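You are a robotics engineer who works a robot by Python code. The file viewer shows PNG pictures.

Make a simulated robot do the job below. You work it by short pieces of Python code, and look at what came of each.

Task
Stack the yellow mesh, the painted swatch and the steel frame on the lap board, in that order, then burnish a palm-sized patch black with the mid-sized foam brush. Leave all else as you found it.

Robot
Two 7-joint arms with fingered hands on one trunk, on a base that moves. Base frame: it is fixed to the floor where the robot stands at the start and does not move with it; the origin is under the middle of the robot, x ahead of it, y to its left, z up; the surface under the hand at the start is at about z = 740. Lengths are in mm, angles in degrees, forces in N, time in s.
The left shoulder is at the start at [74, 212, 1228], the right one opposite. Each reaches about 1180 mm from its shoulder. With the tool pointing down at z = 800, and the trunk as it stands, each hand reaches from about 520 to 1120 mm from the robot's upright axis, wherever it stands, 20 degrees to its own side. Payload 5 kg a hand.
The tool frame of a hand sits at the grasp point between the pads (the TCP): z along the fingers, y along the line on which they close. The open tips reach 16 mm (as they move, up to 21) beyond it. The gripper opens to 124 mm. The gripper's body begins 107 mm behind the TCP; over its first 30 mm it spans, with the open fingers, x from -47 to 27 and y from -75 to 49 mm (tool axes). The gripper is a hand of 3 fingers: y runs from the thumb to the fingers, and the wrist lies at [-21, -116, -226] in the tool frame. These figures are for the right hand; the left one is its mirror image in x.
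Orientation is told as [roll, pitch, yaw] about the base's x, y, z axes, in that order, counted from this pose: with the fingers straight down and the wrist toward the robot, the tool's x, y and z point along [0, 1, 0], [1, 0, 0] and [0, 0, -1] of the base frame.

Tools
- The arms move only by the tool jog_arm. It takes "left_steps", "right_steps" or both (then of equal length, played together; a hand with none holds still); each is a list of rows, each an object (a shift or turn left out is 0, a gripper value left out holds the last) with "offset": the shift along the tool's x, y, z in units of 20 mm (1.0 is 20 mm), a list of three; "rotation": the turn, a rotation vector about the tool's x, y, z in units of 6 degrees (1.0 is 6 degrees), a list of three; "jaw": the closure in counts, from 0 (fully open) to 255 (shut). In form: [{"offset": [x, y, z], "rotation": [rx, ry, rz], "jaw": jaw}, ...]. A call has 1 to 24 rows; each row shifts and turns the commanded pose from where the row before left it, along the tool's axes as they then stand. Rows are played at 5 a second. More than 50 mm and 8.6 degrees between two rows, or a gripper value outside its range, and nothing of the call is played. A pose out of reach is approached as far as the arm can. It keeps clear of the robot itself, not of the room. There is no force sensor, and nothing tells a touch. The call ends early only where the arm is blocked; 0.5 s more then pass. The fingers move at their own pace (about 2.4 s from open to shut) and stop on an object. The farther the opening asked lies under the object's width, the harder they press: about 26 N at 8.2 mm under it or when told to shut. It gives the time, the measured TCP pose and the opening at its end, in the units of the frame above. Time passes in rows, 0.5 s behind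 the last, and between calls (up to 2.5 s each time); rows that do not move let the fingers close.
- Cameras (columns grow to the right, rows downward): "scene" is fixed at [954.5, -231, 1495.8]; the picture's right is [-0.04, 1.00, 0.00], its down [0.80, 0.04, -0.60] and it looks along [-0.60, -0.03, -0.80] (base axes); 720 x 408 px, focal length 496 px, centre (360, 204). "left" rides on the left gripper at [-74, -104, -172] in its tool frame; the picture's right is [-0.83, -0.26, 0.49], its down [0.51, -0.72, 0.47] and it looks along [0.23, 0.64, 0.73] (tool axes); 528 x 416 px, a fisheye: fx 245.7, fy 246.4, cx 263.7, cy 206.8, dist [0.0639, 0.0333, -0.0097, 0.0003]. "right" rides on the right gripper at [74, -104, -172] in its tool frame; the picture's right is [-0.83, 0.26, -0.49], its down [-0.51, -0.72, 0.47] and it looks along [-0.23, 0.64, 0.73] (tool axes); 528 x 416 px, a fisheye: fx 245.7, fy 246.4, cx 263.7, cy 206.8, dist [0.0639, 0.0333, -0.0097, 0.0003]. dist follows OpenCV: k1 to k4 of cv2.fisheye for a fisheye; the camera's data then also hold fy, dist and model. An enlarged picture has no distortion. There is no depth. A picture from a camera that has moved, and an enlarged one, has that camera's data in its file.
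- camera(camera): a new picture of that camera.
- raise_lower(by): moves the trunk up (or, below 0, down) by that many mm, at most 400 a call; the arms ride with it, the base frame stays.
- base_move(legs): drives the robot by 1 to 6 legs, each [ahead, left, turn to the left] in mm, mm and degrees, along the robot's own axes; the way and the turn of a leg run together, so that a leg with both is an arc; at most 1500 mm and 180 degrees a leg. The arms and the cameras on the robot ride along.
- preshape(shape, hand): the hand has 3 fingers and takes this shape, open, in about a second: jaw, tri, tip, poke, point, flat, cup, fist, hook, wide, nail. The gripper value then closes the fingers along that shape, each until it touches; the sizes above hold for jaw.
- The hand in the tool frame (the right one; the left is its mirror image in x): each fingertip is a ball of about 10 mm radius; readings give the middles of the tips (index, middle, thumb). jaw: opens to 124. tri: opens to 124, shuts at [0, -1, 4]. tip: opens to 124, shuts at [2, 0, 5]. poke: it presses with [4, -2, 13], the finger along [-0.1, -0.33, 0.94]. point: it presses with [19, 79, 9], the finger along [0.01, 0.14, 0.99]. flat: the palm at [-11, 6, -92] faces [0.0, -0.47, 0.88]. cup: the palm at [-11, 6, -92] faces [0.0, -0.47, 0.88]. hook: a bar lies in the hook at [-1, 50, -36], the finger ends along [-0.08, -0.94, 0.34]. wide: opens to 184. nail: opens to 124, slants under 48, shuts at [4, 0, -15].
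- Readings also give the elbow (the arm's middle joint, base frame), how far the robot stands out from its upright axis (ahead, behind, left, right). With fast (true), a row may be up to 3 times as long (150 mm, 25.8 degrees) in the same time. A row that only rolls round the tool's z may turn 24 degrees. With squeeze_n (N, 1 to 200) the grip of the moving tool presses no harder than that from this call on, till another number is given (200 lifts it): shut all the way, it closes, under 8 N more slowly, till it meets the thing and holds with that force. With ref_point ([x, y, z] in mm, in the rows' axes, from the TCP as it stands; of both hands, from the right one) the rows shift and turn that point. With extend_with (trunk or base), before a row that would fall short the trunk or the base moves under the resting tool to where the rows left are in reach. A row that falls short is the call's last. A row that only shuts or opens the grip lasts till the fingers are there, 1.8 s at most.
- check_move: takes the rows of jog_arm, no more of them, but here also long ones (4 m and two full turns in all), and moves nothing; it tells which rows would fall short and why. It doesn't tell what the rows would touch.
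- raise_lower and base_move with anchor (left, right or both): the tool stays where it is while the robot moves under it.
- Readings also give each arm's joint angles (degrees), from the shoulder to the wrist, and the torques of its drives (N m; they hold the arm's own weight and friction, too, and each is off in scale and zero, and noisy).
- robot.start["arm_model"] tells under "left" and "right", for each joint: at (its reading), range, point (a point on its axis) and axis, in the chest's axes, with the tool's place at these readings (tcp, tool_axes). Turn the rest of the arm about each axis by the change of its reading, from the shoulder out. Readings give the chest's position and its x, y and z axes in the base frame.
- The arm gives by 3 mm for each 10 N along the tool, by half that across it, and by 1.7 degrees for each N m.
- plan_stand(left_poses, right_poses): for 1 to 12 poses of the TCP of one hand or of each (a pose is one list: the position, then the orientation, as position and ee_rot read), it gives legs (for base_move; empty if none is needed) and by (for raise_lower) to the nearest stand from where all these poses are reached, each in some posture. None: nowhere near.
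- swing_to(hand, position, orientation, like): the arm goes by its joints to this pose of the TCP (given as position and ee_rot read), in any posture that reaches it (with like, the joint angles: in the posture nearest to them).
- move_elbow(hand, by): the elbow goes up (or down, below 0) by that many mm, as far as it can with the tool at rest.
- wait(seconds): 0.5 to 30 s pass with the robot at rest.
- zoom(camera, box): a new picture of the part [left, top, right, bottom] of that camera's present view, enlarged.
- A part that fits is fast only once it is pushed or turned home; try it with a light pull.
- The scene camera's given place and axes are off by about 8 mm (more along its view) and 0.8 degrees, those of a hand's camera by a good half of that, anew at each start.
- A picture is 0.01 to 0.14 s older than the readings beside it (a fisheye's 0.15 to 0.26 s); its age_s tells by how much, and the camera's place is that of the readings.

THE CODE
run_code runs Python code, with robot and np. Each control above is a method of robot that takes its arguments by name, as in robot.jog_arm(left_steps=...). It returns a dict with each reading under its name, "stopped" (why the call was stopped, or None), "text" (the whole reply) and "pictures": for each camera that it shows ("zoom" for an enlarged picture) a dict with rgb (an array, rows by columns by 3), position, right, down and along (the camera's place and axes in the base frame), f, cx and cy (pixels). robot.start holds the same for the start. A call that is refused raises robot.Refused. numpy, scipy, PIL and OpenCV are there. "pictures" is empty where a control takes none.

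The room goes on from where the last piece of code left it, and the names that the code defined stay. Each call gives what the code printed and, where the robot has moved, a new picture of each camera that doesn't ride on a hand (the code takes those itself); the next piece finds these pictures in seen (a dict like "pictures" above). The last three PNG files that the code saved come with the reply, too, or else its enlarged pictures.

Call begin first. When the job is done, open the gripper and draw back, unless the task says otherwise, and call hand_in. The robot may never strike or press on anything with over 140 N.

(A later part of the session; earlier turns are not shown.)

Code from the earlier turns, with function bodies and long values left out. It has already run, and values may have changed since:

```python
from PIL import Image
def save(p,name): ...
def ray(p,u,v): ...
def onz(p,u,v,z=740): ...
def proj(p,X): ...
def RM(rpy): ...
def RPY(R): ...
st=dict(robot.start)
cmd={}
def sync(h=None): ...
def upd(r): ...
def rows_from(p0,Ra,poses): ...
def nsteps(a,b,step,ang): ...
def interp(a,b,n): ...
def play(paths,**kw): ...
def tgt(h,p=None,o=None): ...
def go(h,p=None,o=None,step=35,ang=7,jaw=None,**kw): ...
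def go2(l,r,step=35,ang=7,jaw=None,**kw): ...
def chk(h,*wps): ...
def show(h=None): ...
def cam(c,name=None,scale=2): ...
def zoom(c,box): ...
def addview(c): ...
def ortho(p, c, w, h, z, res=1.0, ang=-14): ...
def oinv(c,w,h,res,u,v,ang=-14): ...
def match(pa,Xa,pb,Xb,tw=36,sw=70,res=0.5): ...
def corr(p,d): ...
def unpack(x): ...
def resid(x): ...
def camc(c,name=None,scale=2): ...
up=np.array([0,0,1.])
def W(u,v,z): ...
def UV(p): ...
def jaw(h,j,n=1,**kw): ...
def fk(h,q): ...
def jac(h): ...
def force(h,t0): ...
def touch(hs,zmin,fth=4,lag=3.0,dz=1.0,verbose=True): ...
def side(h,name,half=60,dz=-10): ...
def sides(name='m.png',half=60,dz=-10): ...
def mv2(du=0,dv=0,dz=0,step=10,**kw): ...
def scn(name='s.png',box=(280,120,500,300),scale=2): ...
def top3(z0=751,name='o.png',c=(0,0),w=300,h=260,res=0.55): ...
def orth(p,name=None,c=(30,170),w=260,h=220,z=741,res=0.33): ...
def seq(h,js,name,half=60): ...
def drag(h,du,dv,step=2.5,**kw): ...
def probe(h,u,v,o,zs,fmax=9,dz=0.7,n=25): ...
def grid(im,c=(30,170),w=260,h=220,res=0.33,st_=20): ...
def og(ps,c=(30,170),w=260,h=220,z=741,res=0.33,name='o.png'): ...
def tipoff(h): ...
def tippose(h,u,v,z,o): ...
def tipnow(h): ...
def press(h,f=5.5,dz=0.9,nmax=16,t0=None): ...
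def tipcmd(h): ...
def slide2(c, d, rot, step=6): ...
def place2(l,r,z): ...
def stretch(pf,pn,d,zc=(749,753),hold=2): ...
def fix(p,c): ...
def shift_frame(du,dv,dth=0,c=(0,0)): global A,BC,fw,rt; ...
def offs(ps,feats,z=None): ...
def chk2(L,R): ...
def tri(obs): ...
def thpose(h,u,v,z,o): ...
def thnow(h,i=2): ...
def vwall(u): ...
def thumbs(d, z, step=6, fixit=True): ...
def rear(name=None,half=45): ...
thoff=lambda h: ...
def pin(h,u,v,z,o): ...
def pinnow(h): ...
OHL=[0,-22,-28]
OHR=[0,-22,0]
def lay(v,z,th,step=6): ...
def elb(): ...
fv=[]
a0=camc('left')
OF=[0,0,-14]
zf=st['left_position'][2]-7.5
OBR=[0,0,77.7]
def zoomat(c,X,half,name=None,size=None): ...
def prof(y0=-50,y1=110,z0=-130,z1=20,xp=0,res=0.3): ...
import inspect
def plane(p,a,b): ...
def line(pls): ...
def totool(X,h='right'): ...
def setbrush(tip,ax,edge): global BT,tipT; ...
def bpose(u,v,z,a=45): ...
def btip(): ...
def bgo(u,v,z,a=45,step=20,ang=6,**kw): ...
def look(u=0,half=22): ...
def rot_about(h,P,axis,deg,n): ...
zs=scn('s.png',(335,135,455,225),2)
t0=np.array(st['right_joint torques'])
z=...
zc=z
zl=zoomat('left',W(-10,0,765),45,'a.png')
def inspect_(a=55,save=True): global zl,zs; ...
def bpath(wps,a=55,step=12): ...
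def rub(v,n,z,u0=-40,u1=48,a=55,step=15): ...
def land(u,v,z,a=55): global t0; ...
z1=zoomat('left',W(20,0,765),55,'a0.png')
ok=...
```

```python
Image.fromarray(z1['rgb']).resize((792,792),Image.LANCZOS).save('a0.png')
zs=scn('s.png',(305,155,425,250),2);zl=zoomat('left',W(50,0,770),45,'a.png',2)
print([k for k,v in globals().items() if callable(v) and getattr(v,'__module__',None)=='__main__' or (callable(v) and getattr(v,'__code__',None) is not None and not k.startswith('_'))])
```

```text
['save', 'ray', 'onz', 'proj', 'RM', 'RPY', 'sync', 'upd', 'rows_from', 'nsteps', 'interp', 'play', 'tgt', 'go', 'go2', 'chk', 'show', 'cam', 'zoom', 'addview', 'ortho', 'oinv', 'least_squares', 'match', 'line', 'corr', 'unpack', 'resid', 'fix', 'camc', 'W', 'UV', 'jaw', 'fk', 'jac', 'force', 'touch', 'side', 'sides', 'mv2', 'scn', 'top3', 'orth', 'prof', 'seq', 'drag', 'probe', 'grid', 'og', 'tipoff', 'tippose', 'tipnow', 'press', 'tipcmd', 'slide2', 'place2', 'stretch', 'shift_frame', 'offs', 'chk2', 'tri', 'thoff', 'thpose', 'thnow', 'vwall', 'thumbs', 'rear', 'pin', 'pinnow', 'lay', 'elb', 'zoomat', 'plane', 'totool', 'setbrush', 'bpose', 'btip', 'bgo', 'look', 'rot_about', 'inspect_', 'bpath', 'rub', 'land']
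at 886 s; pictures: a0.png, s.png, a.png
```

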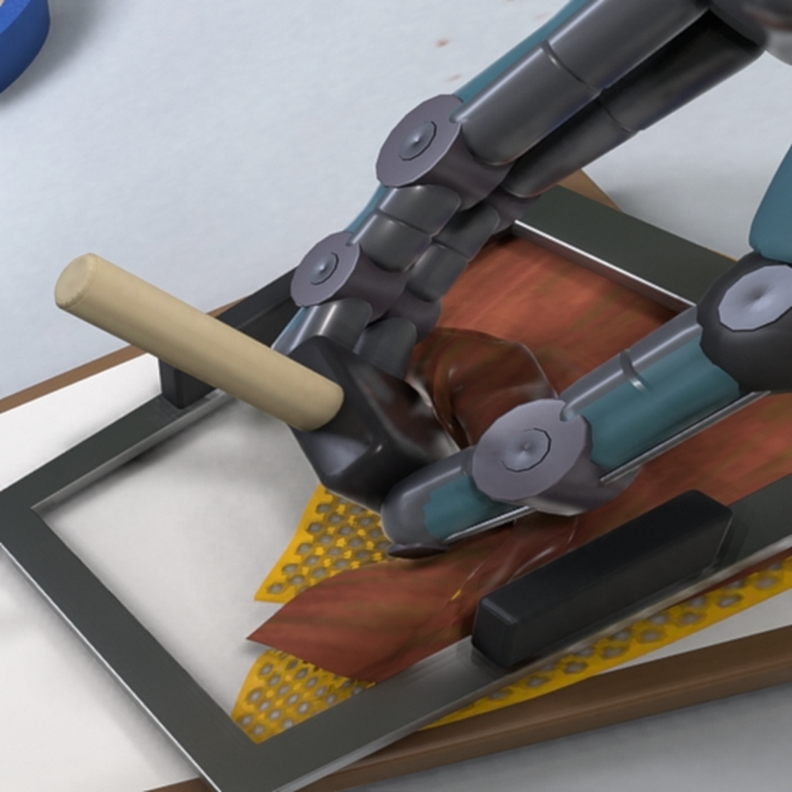

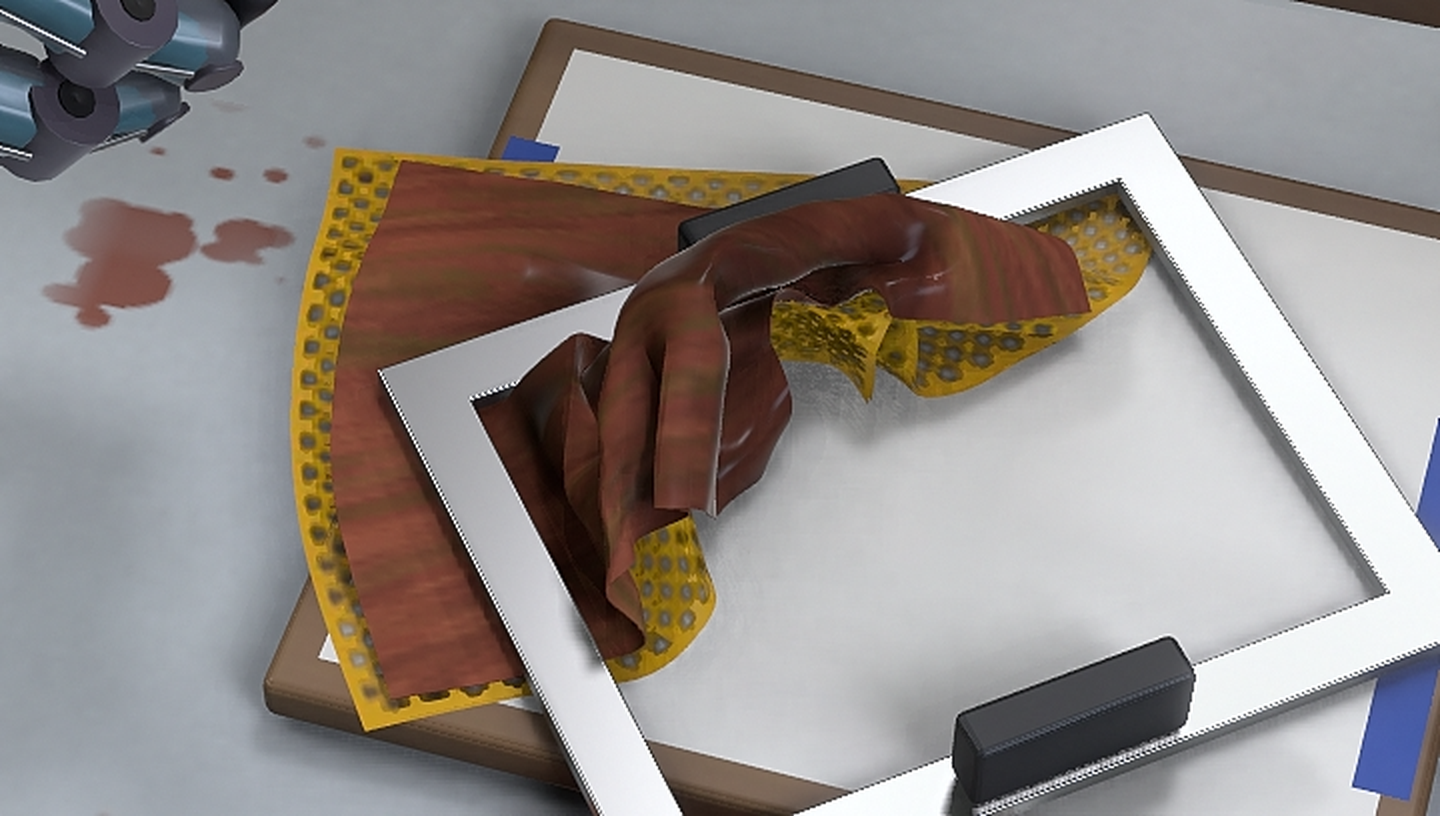

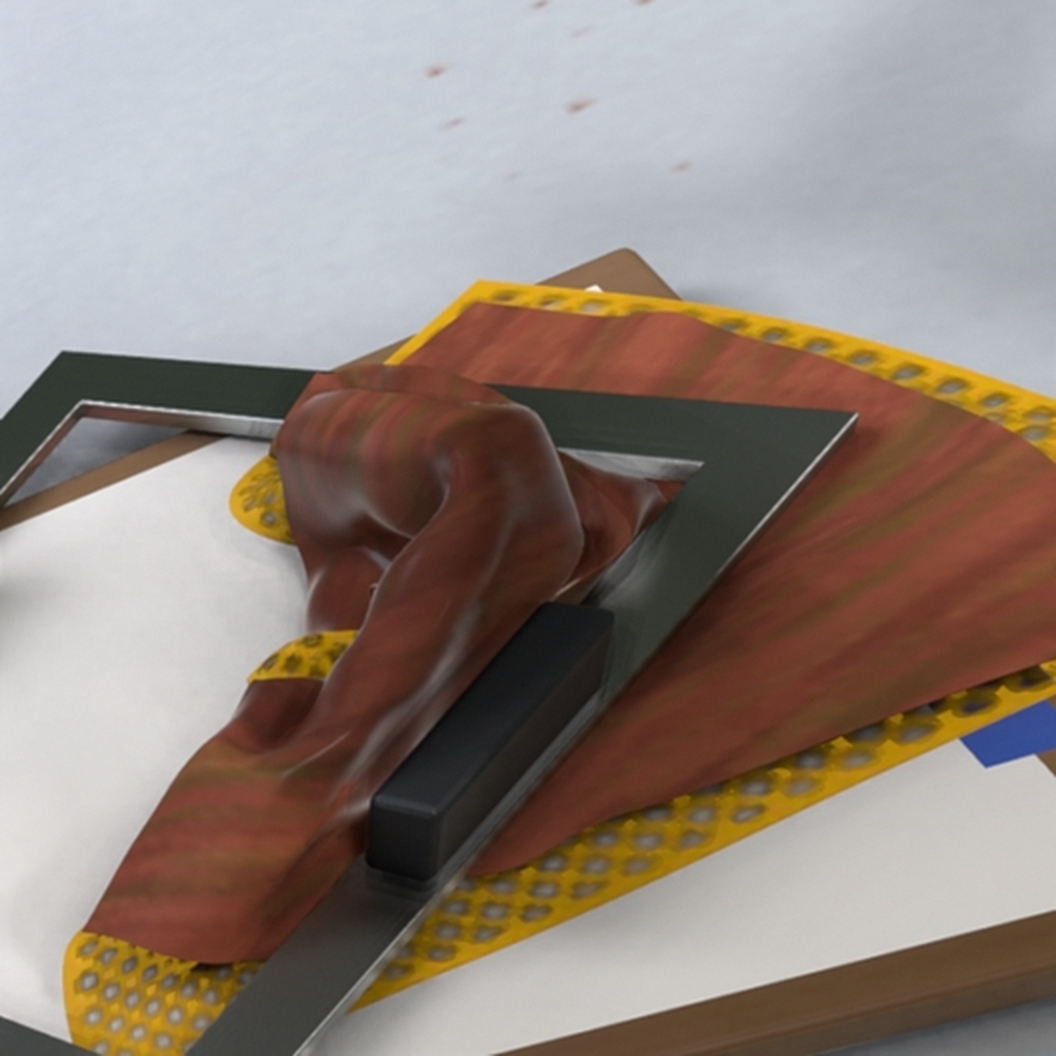

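```python
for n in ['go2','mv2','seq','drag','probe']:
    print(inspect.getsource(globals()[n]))
for k in ['OPL','OPR','OA','OB','OE','UU','T0']:
    print(k,globals().get(k))
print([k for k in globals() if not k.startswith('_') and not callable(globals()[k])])
import os;print(os.getcwd(),os.listdir('.'))
s0=robot.start['pictures']['scene'];Image.fromarray(s0['rgb']).resize((1440,816),Image.LANCZOS).save('s.png')
```

```text
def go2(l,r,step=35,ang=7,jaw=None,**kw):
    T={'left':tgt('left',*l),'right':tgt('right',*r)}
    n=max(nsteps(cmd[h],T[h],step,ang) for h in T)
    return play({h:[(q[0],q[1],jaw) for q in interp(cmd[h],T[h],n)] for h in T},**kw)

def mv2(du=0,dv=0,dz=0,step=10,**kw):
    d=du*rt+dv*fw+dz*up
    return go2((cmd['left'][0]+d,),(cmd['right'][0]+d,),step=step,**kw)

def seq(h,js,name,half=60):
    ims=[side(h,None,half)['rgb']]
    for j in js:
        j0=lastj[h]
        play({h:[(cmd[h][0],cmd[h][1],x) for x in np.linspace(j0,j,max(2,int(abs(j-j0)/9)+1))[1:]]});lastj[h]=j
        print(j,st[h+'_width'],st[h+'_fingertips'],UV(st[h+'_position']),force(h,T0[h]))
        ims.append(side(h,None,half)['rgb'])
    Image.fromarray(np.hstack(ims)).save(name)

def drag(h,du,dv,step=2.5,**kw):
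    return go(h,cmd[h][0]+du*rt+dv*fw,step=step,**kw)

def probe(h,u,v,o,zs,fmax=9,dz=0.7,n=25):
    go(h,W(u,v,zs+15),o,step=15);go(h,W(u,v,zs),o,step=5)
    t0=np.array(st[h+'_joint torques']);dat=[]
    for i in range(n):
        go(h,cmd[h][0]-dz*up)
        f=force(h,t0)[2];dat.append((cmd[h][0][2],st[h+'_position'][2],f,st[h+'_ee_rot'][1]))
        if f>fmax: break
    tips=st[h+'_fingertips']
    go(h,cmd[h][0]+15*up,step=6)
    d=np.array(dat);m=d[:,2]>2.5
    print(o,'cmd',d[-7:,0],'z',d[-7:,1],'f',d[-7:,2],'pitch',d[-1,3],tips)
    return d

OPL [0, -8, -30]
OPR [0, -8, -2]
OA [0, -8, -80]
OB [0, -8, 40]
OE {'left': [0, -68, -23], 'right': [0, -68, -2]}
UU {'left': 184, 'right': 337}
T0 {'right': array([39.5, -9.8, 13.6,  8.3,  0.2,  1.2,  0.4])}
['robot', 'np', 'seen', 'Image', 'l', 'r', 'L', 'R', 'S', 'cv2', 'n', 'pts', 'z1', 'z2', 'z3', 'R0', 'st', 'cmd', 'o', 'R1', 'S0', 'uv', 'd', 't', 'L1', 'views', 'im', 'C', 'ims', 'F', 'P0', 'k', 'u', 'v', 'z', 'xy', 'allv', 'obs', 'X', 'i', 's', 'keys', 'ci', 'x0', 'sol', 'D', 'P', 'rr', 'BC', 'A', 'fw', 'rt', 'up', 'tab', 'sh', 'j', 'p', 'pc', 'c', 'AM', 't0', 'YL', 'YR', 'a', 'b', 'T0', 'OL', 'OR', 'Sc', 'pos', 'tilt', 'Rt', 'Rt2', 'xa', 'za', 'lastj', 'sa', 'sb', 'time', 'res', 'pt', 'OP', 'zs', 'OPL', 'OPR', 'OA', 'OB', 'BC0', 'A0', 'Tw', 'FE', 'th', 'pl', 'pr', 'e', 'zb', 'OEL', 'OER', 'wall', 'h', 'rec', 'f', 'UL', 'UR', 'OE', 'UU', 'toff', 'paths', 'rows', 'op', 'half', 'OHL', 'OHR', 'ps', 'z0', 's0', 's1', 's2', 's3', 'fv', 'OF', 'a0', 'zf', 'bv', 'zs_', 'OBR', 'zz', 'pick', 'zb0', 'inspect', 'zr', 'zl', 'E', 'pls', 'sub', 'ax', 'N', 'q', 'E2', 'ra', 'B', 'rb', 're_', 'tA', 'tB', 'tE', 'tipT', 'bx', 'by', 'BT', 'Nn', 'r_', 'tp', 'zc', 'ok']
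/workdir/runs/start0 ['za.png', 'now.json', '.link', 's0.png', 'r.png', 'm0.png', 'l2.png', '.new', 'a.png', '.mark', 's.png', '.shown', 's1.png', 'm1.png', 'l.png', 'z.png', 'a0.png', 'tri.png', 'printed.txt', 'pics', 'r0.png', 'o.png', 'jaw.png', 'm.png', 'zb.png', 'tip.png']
at 886 s; pictures: s.png
```

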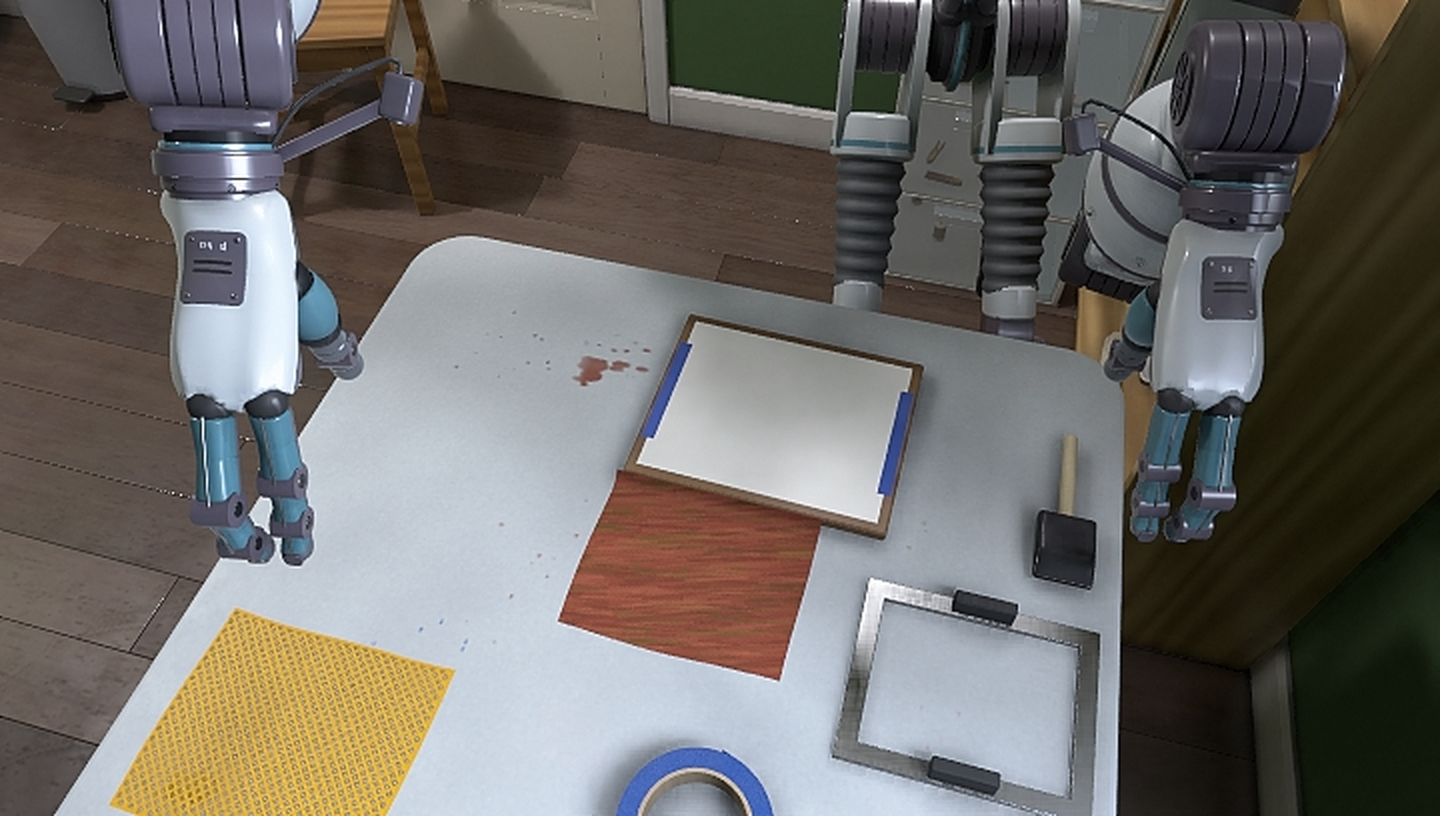

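```python
print(OF,OHL,OHR,OBR,zf,fv)
wps=[(W(170,40,900),[20,0,-10]),(W(60,120,900),[0,0,20]),(W(-100,120,880),[0,0,60]),(W(-200,80,840),[-2,0,78.3]),(W(-268.5,52,800),[-2,0,78.3]),(W(-268.5,52,757),[-2,0,78.3])]
print(chk('right',*wps))
for w in wps[:-1]:
    if not go('right',*w,step=30,ang=6): break
go('right',W(-268.5,52,766),step=10)
show('right');print(UV(st['right_position']))
zs=scn('s.png',(470,190,610,310),1.5);zl=side('right','a.png',50,dz=0)
```

```text
[0, 0, -14] [0, -22, -28] [0, -22, 0] [0, 0, 77.7] 774.7 [{'position': array([ 365.6, -146.8, 1025. ]), 'right': array([-0.5, -0.7, -0.5]), 'down': array([-0.6,  0.7, -0.5]), 'along': array([ 0.7,  0.1, -0.7]), 'f': 245.7, 'cx': 263.7, 'cy': 206.8, 'fy': 246.4, 'dist': array([ 0.1,  0. , -0. ,  0. ]), 'model': 'fisheye', 'age_s': 0.186, 'rgb': array([[[0, 0, 0],
        [0, 0, 0],
        [0, 0, 0],
        ...,
        [1, 0, 1],
        [1, 1, 1],
        [1, 2, 1]],

       [[0, 0, 0],
        [0, 0, 0],
        [0, 0, 0],
        ...,
        [2, 1, 1],
        [0, 0, 0],
        [0, 0, 0]],

       [[0, 0, 0],
        [0, 0, 0],
        [0, 0, 1],
        ...,
        [1, 0, 0],
        [1, 0, 0],
        [1, 0, 0]],

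       ...,

       [[0, 1, 0],
        [0, 0, 0],
        [0, 0, 0],
        ...,
        [0, 0, 0],
        [0, 0, 0],
        [1, 2, 1]],

       [[1, 0, 0],
        [0, 0, 0],
        [1, 1, 1],
        ...,
        [0, 0, 0],
        [0, 0, 0],
        [1, 2, 1]],

       [[2, 0, 2],
        [2, 0, 1],
        [1, 0, 0],
        ...,
        [0, 0, 0],
        [0, 0, 0],
        [0, 0, 0]]], shape=(416, 528, 3), dtype=uint8)}, {'position': array([ 536.8,  -35.8, 1024.8]), 'right': array([-0.5, -0.7, -0.5]), 'down': array([-0.6,  0.7, -0.5]), 'along': array([ 0.7,  0.1, -0.7]), 'f': 245.7, 'cx': 263.7, 'cy': 206.8, 'fy': 246.4, 'dist': array([ 0.1,  0. , -0. ,  0. ]), 'model': 'fisheye', 'age_s': 0.184, 'rgb': array([[[0, 0, 0],
        [1, 1, 1],
        [0, 1, 0],
        ...,
        [1, 2, 1],
        [0, 1, 0],
        [0, 1, 0]],

       [[0, 0, 0],
        [0, 0, 0],
        [1, 1, 0],
        ...,
        [0, 0, 0],
        [0, 1, 0],
        [0, 0, 0]],

       [[0, 0, 0],
        [1, 0, 1],
        [0, 0, 0],
        ...,
        [0, 0, 0],
        [0, 0, 0],
        [0, 1, 0]],

       ...,

       [[2, 1, 1],
        [0, 0, 0],
        [1, 1, 1],
        ...,
        [0, 1, 0],
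        [1, 1, 1],
        [0, 0, 0]],

       [[1, 0, 0],
        [0, 0, 0],
        [1, 0, 1],
        ...,
        [0, 0, 0],
        [0, 0, 0],
        [0, 0, 0]],

       [[1, 0, 0],
        [0, 0, 0],
        [0, 0, 0],
        ...,
        [1, 0, 0],
        [2, 0, 0],
        [2, 0, 0]]], shape=(416, 528, 3), dtype=uint8)}, {'position': array([ 559.4,   22.4, 1036.2]), 'right': array([-0.8, -0.3, -0.5]), 'down': array([-0.1,  0.9, -0.5]), 'along': array([ 0.6, -0.3, -0.7]), 'f': 245.7, 'cx': 263.7, 'cy': 206.8, 'fy': 246.4, 'dist': array([ 0.1,  0. , -0. ,  0. ]), 'model': 'fisheye', 'age_s': 0.2, 'rgb': array([[[0, 2, 0],
        [0, 1, 0],
        [0, 1, 0],
        ...,
        [0, 0, 0],
        [0, 0, 0],
        [0, 0, 0]],

       [[0, 1, 0],
        [0, 1, 0],
        [0, 0, 0],
        ...,
        [0, 0, 0],
        [0, 0, 0],
        [0, 0, 0]],

       [[2, 2, 1],
        [1, 1, 1],
        [0, 0, 0],
        ...,
        [0, 0, 0],
        [0, 0, 0],
        [0, 0, 0]],

       ...,

       [[0, 0, 1],
        [0, 0, 0],
        [0, 0, 0],
        ...,
        [0, 0, 0],
        [0, 0, 0],
        [0, 0, 0]],

       [[0, 0, 0],
        [0, 0, 1],
        [0, 0, 0],
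        ...,
        [0, 0, 0],
        [0, 0, 0],
        [1, 0, 0]],

       [[0, 0, 1],
        [1, 0, 1],
        [1, 1, 1],
        ...,
        [0, 0, 0],
        [1, 0, 0],
        [1, 0, 0]]], shape=(416, 528, 3), dtype=uint8)}]
every row is in reach
right fingertips at the last pose, as now bent (base frame): [[506.0, 74.0, 752.0], [530.0, 70.0, 753.0], [502.0, 9.0, 753.0]]
right pos [507.7, 41.8, 765.5] rot [-2.1, -0.1, 78.1] cmd [506.9  42.3 766. ] [-2.   0.  78.3] w 41.5 
   q [98.4, -13.7, -88.4, 43.7, 86.1, -45.5, -26.6] elb [246.2, -430.4, 1073.9] tips [[8.6, 30.9, 4.1], [-16.1, 31.5, 4.8], [0.2, -34.2, 3.7]]
[-268.2   52.9  765.5]
at 897 s; pictures: scene, s.png, a.png
```

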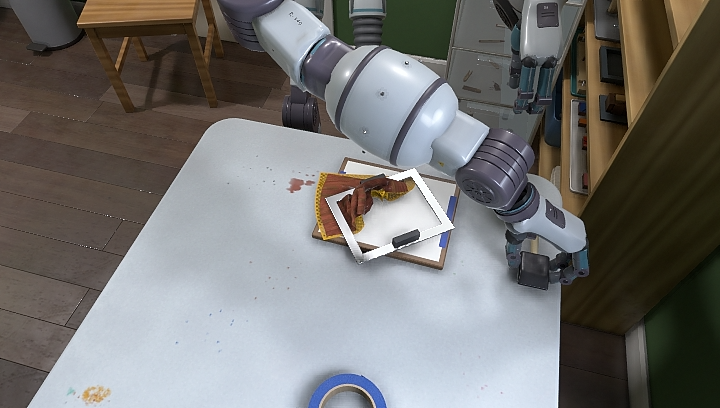

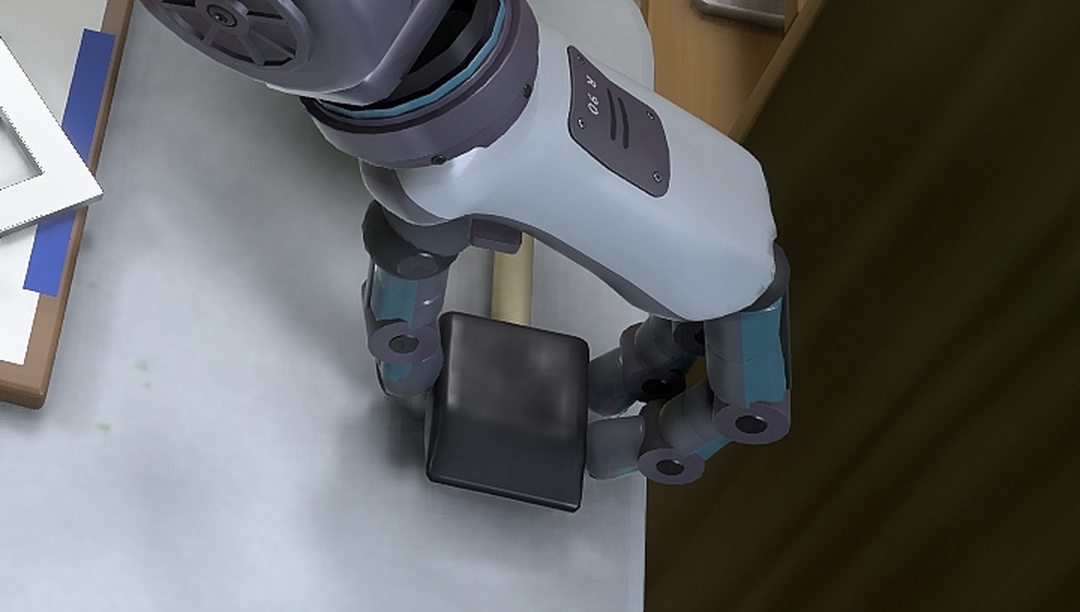

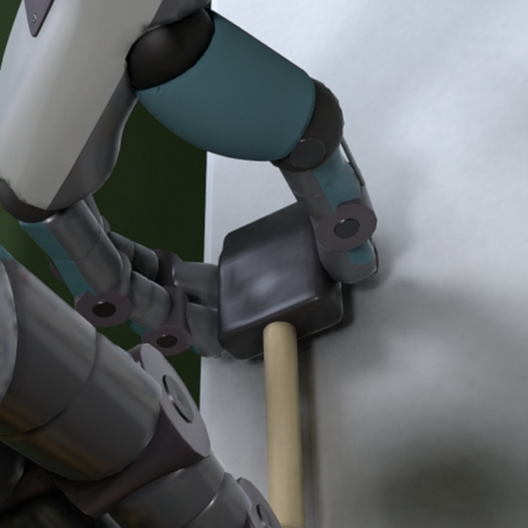

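```python
go('right',W(-268.5,52,760),step=3)
touch('right',756,fth=2,lag=1.5)
go('right',cmd['right'][0]+0.8*up)
BRUSHPOSE=(cmd['right'][0].copy(),cmd['right'][1].copy());print(UV(st['right_position']))
for j in (150,140,128): jaw('right',j,2)
go('right',W(-268.5,52,790),step=10);go('right',W(-250,52,860),step=25)
go('right',W(-60,40,900),[0,0,50],step=30)
v1=zoomat('right',W(40,0,770),75,'r0.png')
go('right',W(20,-10,900),[0,0,0],step=30)
v2=zoomat('right',W(40,0,770),75,'r.png')
go('right',W(250,30,900),[0,0,30],step=30)
v3=zoomat('right',W(40,0,770),60,'a.png')
```

```text
right cmd 759.0 z 756.7 lag -1.5 f [-0.1 -0.3 -0.2] w 41.5 |
 right cmd 758.0 z 757.0 lag -0.2 f [-0.3 -0.3 -0.1] w 41.5 |
 right cmd 757.0 z 756.8 lag 0.6 f [0.9 0.6 1.3] w 41.5 |
 right cmd 756.0 z 756.8 lag 1.6 f [-0.1  0.7  2.5] w 41.5 |
[-269.5   53.6  756.7]
at 912 s; pictures: scene, r0.png, r.png, a.png
```

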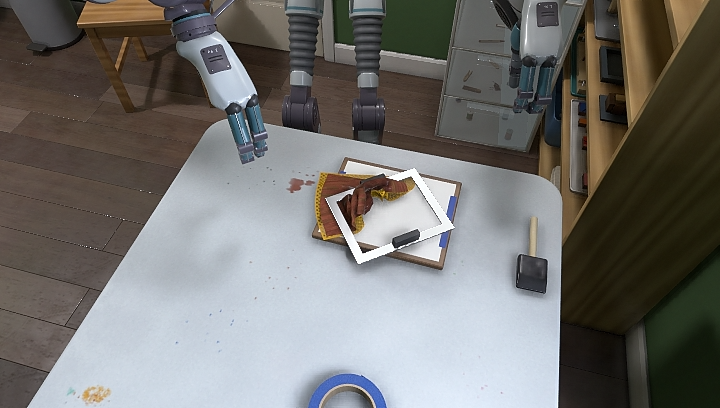

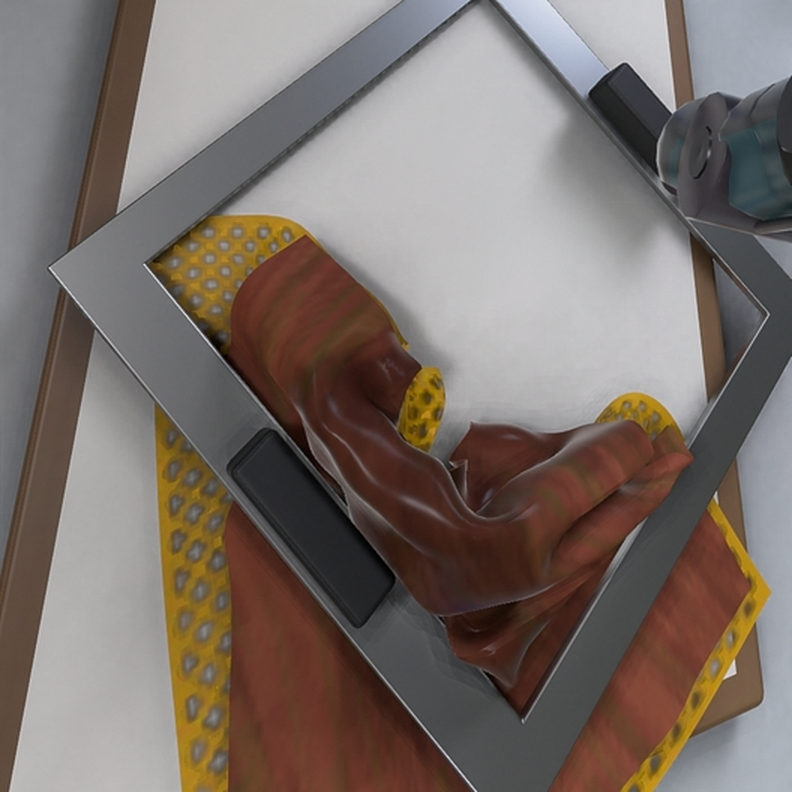

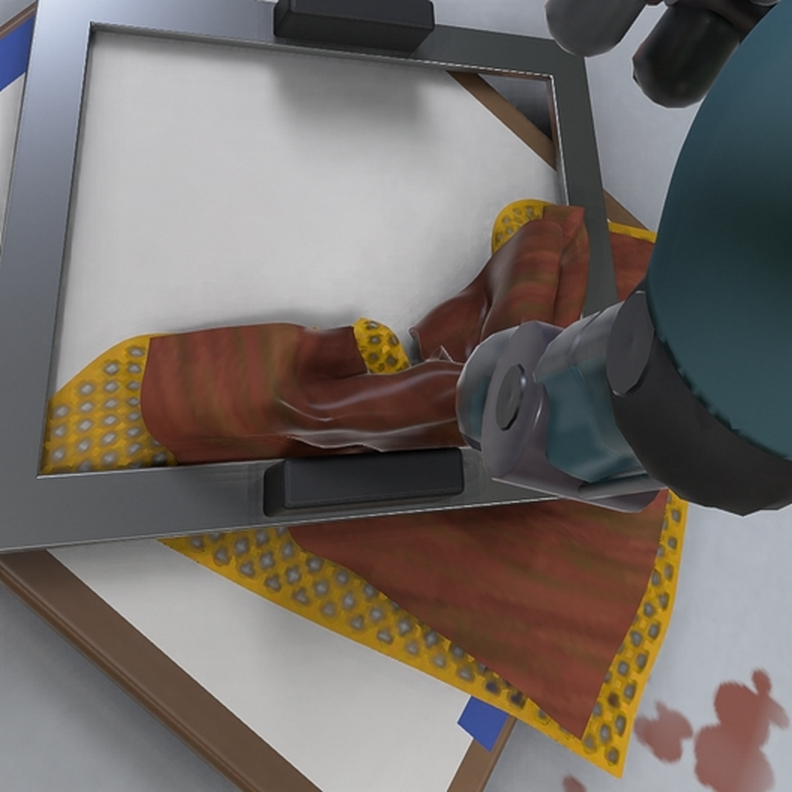

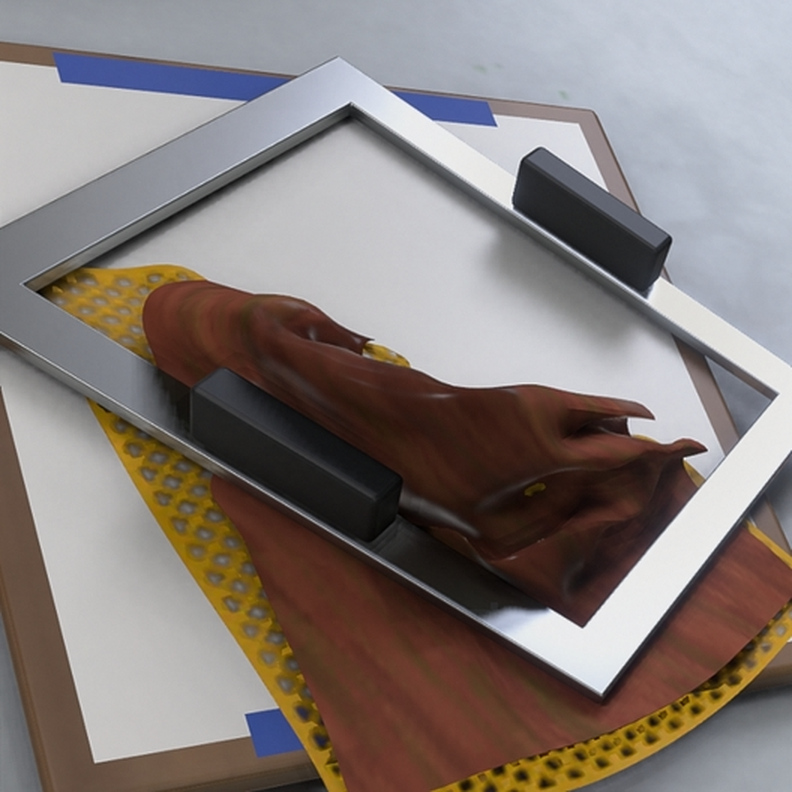

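```python
print(type(a0), a0.keys() if isinstance(a0,dict) else getattr(a0,'shape',a0))
try:
    im=a0['rgb'] if isinstance(a0,dict) else a0
    Image.fromarray(im).save('a0.png')
except Exception as e: print(e)
zs=scn('s.png',(300,150,470,280),1.6)
og([zs,v1],c=(0,10),w=280,h=260,z=772,res=0.36)
```

```text
<class 'dict'> dict_keys(['position', 'right', 'down', 'along', 'f', 'cx', 'cy', 'fy', 'dist', 'model', 'age_s', 'rgb'])
at 912 s; pictures: a0.png, s.png, o.png
```

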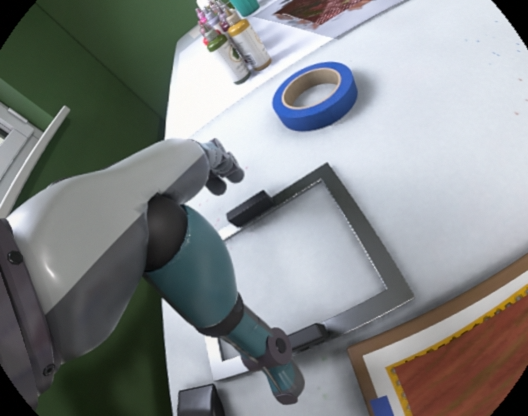

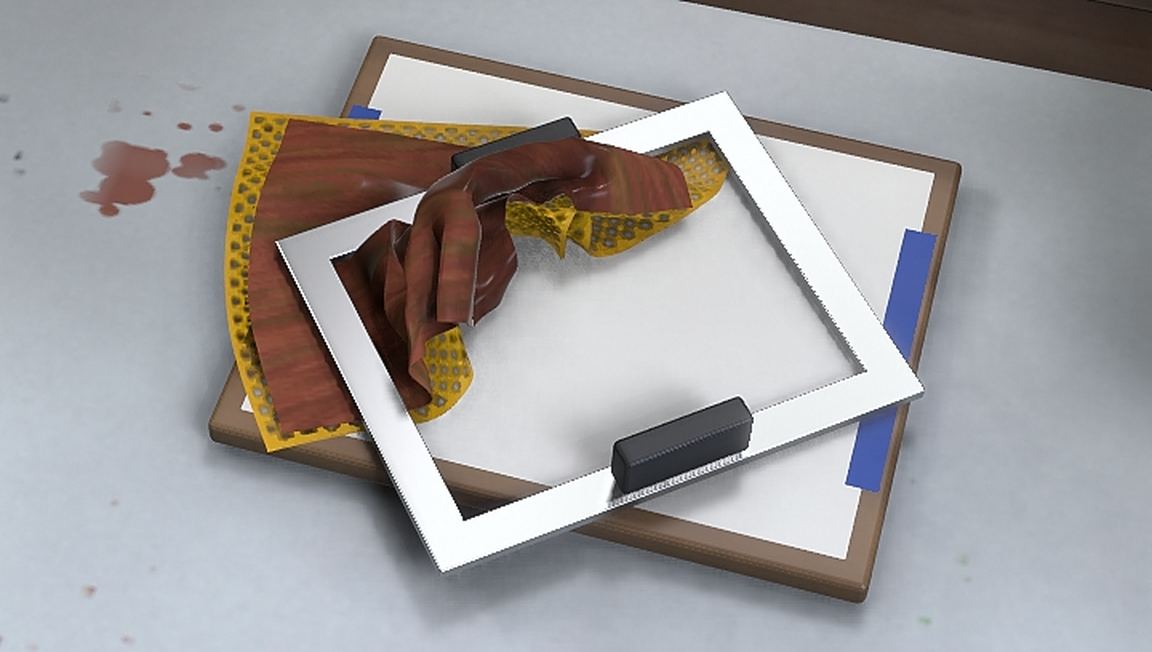

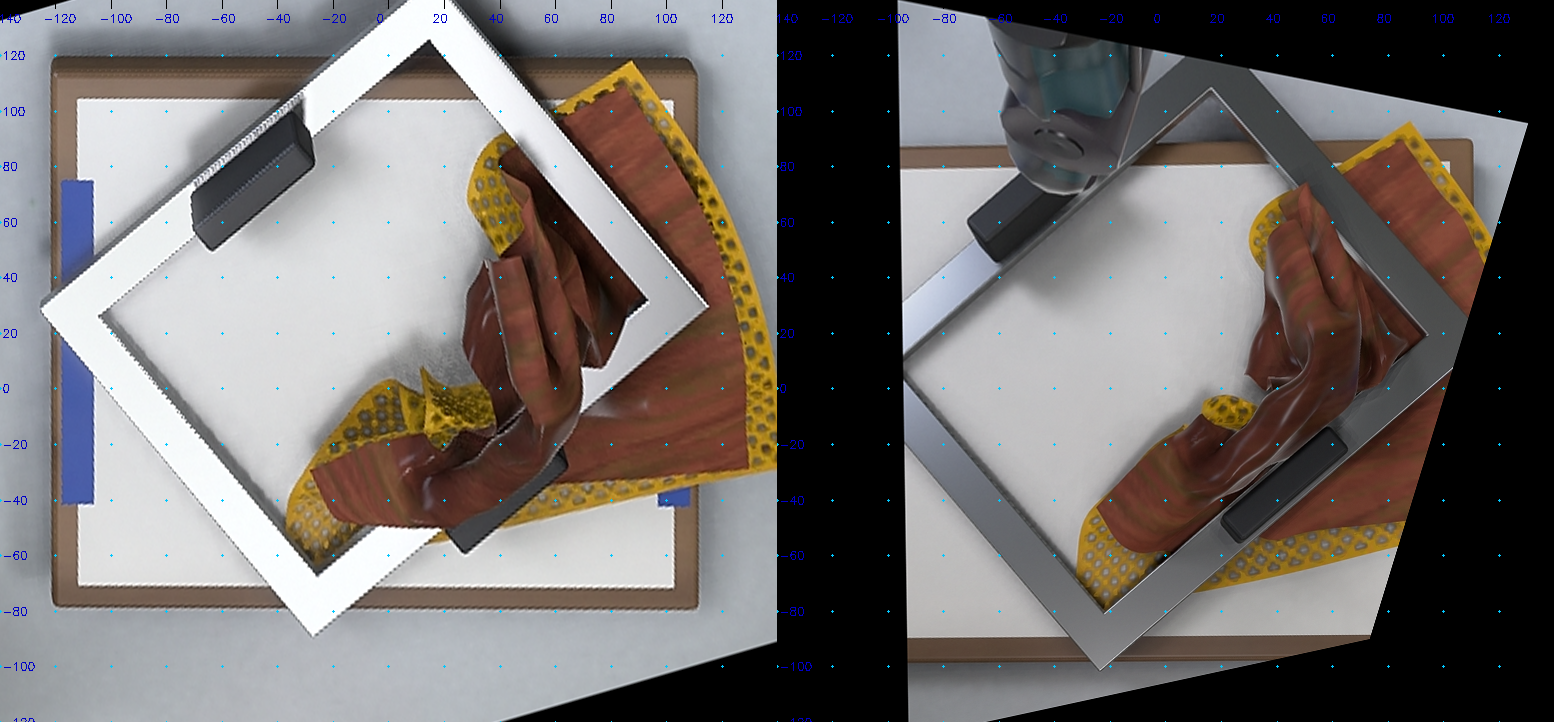

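```python
def T3(*a):
    X,r_=tri([(p,q[0]/s,q[1]/s) for p,q,s in a]);print(UV(X),r_);return UV(X)
NOL=T3((v1,(228,470),1.5),(v3,(192,388),1.5),(v2,(282,507),1.5));NOR=T3((v1,(358,628),1.5),(v3,(370,500),1.5),(v2,(463,495),1.5))
FOL=T3((v1,(625,63),1.5),(v3,(541,148),1.5),(zs,(752,414),1.6));FOR=T3((v3,(671,236),1.5),(zs,(625,463),1.6))
cN=(NOL+NOR)/2;cF=(FOL+FOR)/2;cFr=(cN+cF)/2;print('centre',cFr,'span',np.linalg.norm(cF-cN),'ang',np.degrees(np.arctan2(*(cF-cN)[:2]*[-1,1])),np.degrees(np.arctan2((NOR-NOL)[1],(NOR-NOL)[0])))
for q in [(148,263),(523,720),(768,315)]: print('win',UV(onz(v1,q[0]/1.5,q[1]/1.5,759)))
r=upd(robot.preshape(shape='wide',hand='right'))
for j in (0,15,30,45): jaw('right',j,2);print(j,st['right_width'],st['right_fingertips'])
jaw('right',0,2)
```

```text
[ 28.9 -56.6 777.7] [2.6, 0.7, 2.3]
[ 66.9 -25.9 779.5] [4.2, 0.9, 3.7]
[-70.1  57.9 774.5] [1.6, 1.5, 0.4]
[-33.   88.8 774.1] [0.5, 0.5]
centre [ -1.8  16.1 776.5] span 151.7767254576292 ang 40.954008477058174 38.84139139736154
win [-23.  -80.1 759. ]
win [ 98.2  23.7 759. ]
win [ 17.5 116.  759. ]
0 184.0 [[9.2, 101.8, -18.8], [-15.6, 101.5, -18.0], [0.5, -102.3, -18.8]]
15 173.2 [[9.3, 94.9, -14.1], [-16.2, 96.4, -12.8], [0.1, -97.1, -15.0]]
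30 162.9 [[8.1, 90.4, -8.3], [-15.8, 90.9, -8.2], [-0.1, -92.1, -9.6]]
45 151.7 [[8.2, 85.4, -3.9], [-15.8, 85.9, -5.1], [0.5, -86.1, -6.4]]
at 919 s; pictures: scene
```

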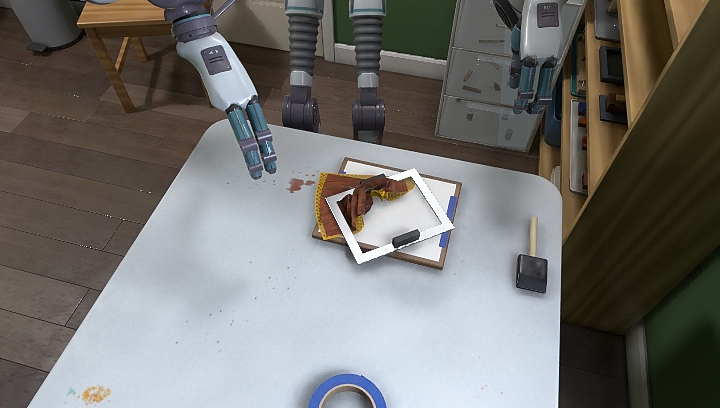

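```python
jaw('right',26,2)
OFR=[0,0,26.3]
go('right',W(-2.3,17,880),OFR,step=30)
go('right',W(-2.3,17,785),OFR,step=15)
print(UV(st['right_position']),st['right_width'],st['right_fingertips'])
zs=scn('s.png',(300,150,470,280),1.6);zl=zoomat('left',W(0,10,780),60,'a.png');pr=camc('right','r.png')
```

```text
[ -2.8  17.3 783.7] 165.8 [[7.8, 92.1, -10.5], [-15.7, 92.0, -8.7], [0.1, -94.3, -9.8]]
at 925 s; pictures: scene, s.png, a.png, r.png
```

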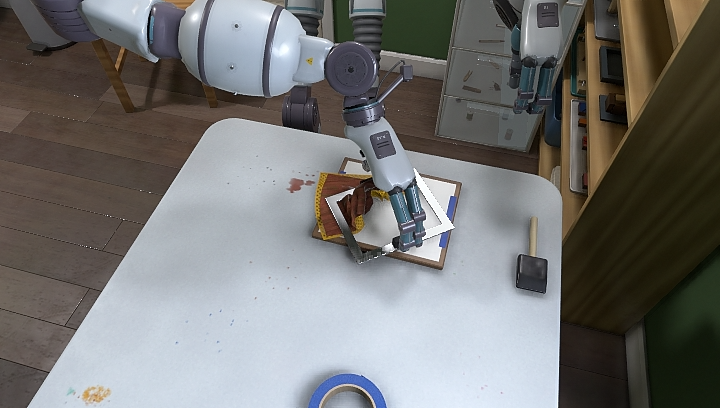

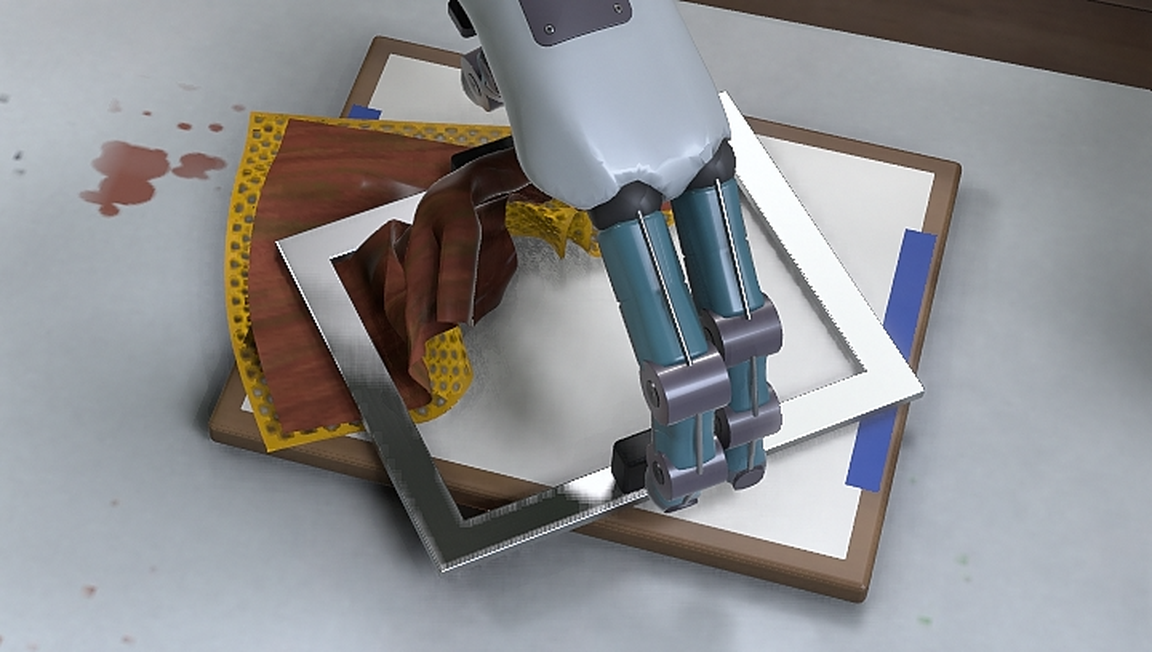

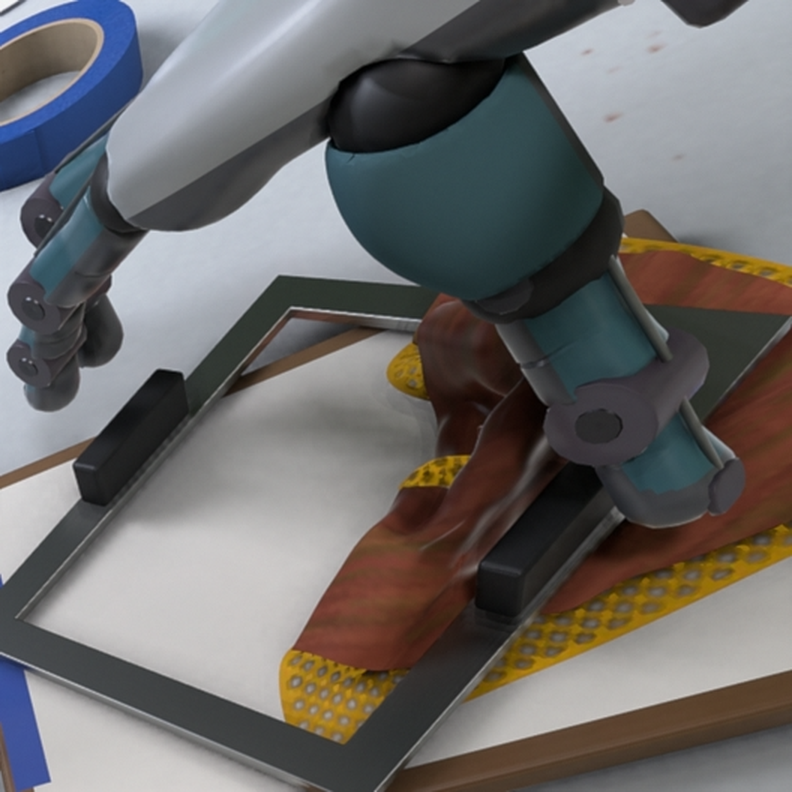

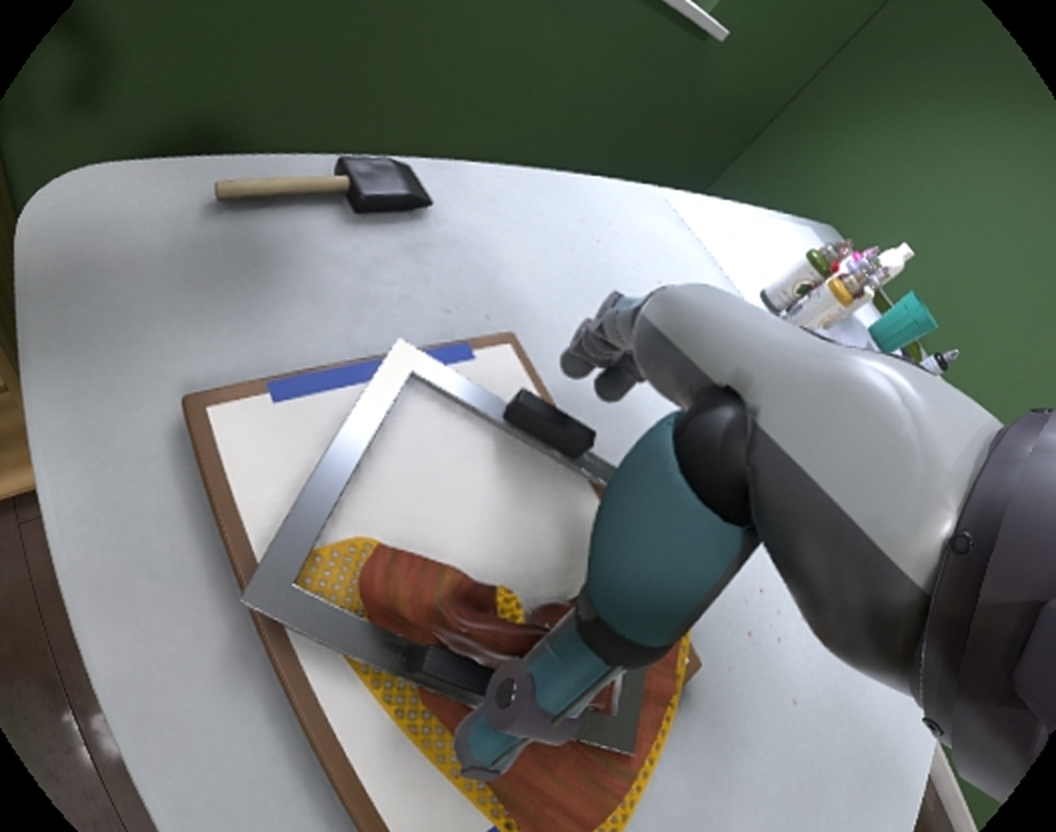

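```python
jaw('right',18,2)
go('right',W(-2.3,17,767),OFR,step=6)
t0=np.array(st['right_joint torques'])
print(UV(st['right_position']),st['right_width'],st['right_fingertips'])
z0=zoomat('left',W(0,10,780),60,'a0.png')
for j in (30,42,52): jaw('right',j,2,squeeze_n=20);print(j,st['right_width'],force('right',t0),st['right_fingertips'])
zl=zoomat('left',W(0,10,780),60,'a.png');zs=scn('s.png',(300,150,470,280),1.6)
```

```text
[ -1.5  17.3 765.5] 170.7 [[8.8, 94.4, -13.1], [-15.3, 94.7, -12.3], [0.3, -95.7, -14.7]]
30 161.9 [-1.5 -1.9  1. ] [[8.0, 89.0, -9.3], [-15.8, 91.6, -7.5], [-0.1, -91.0, -9.3]]
42 154.3 [-0.4 -1.5  2.7] [[7.8, 86.4, -6.1], [-15.9, 86.6, -5.7], [-0.6, -83.2, -5.1]]
52 153.0 [ 0.3 -0.8  3.1] [[7.7, 85.5, -6.6], [-15.9, 84.7, -4.4], [0.3, -82.5, -5.2]]
at 932 s; pictures: scene, a0.png, a.png, s.png
```

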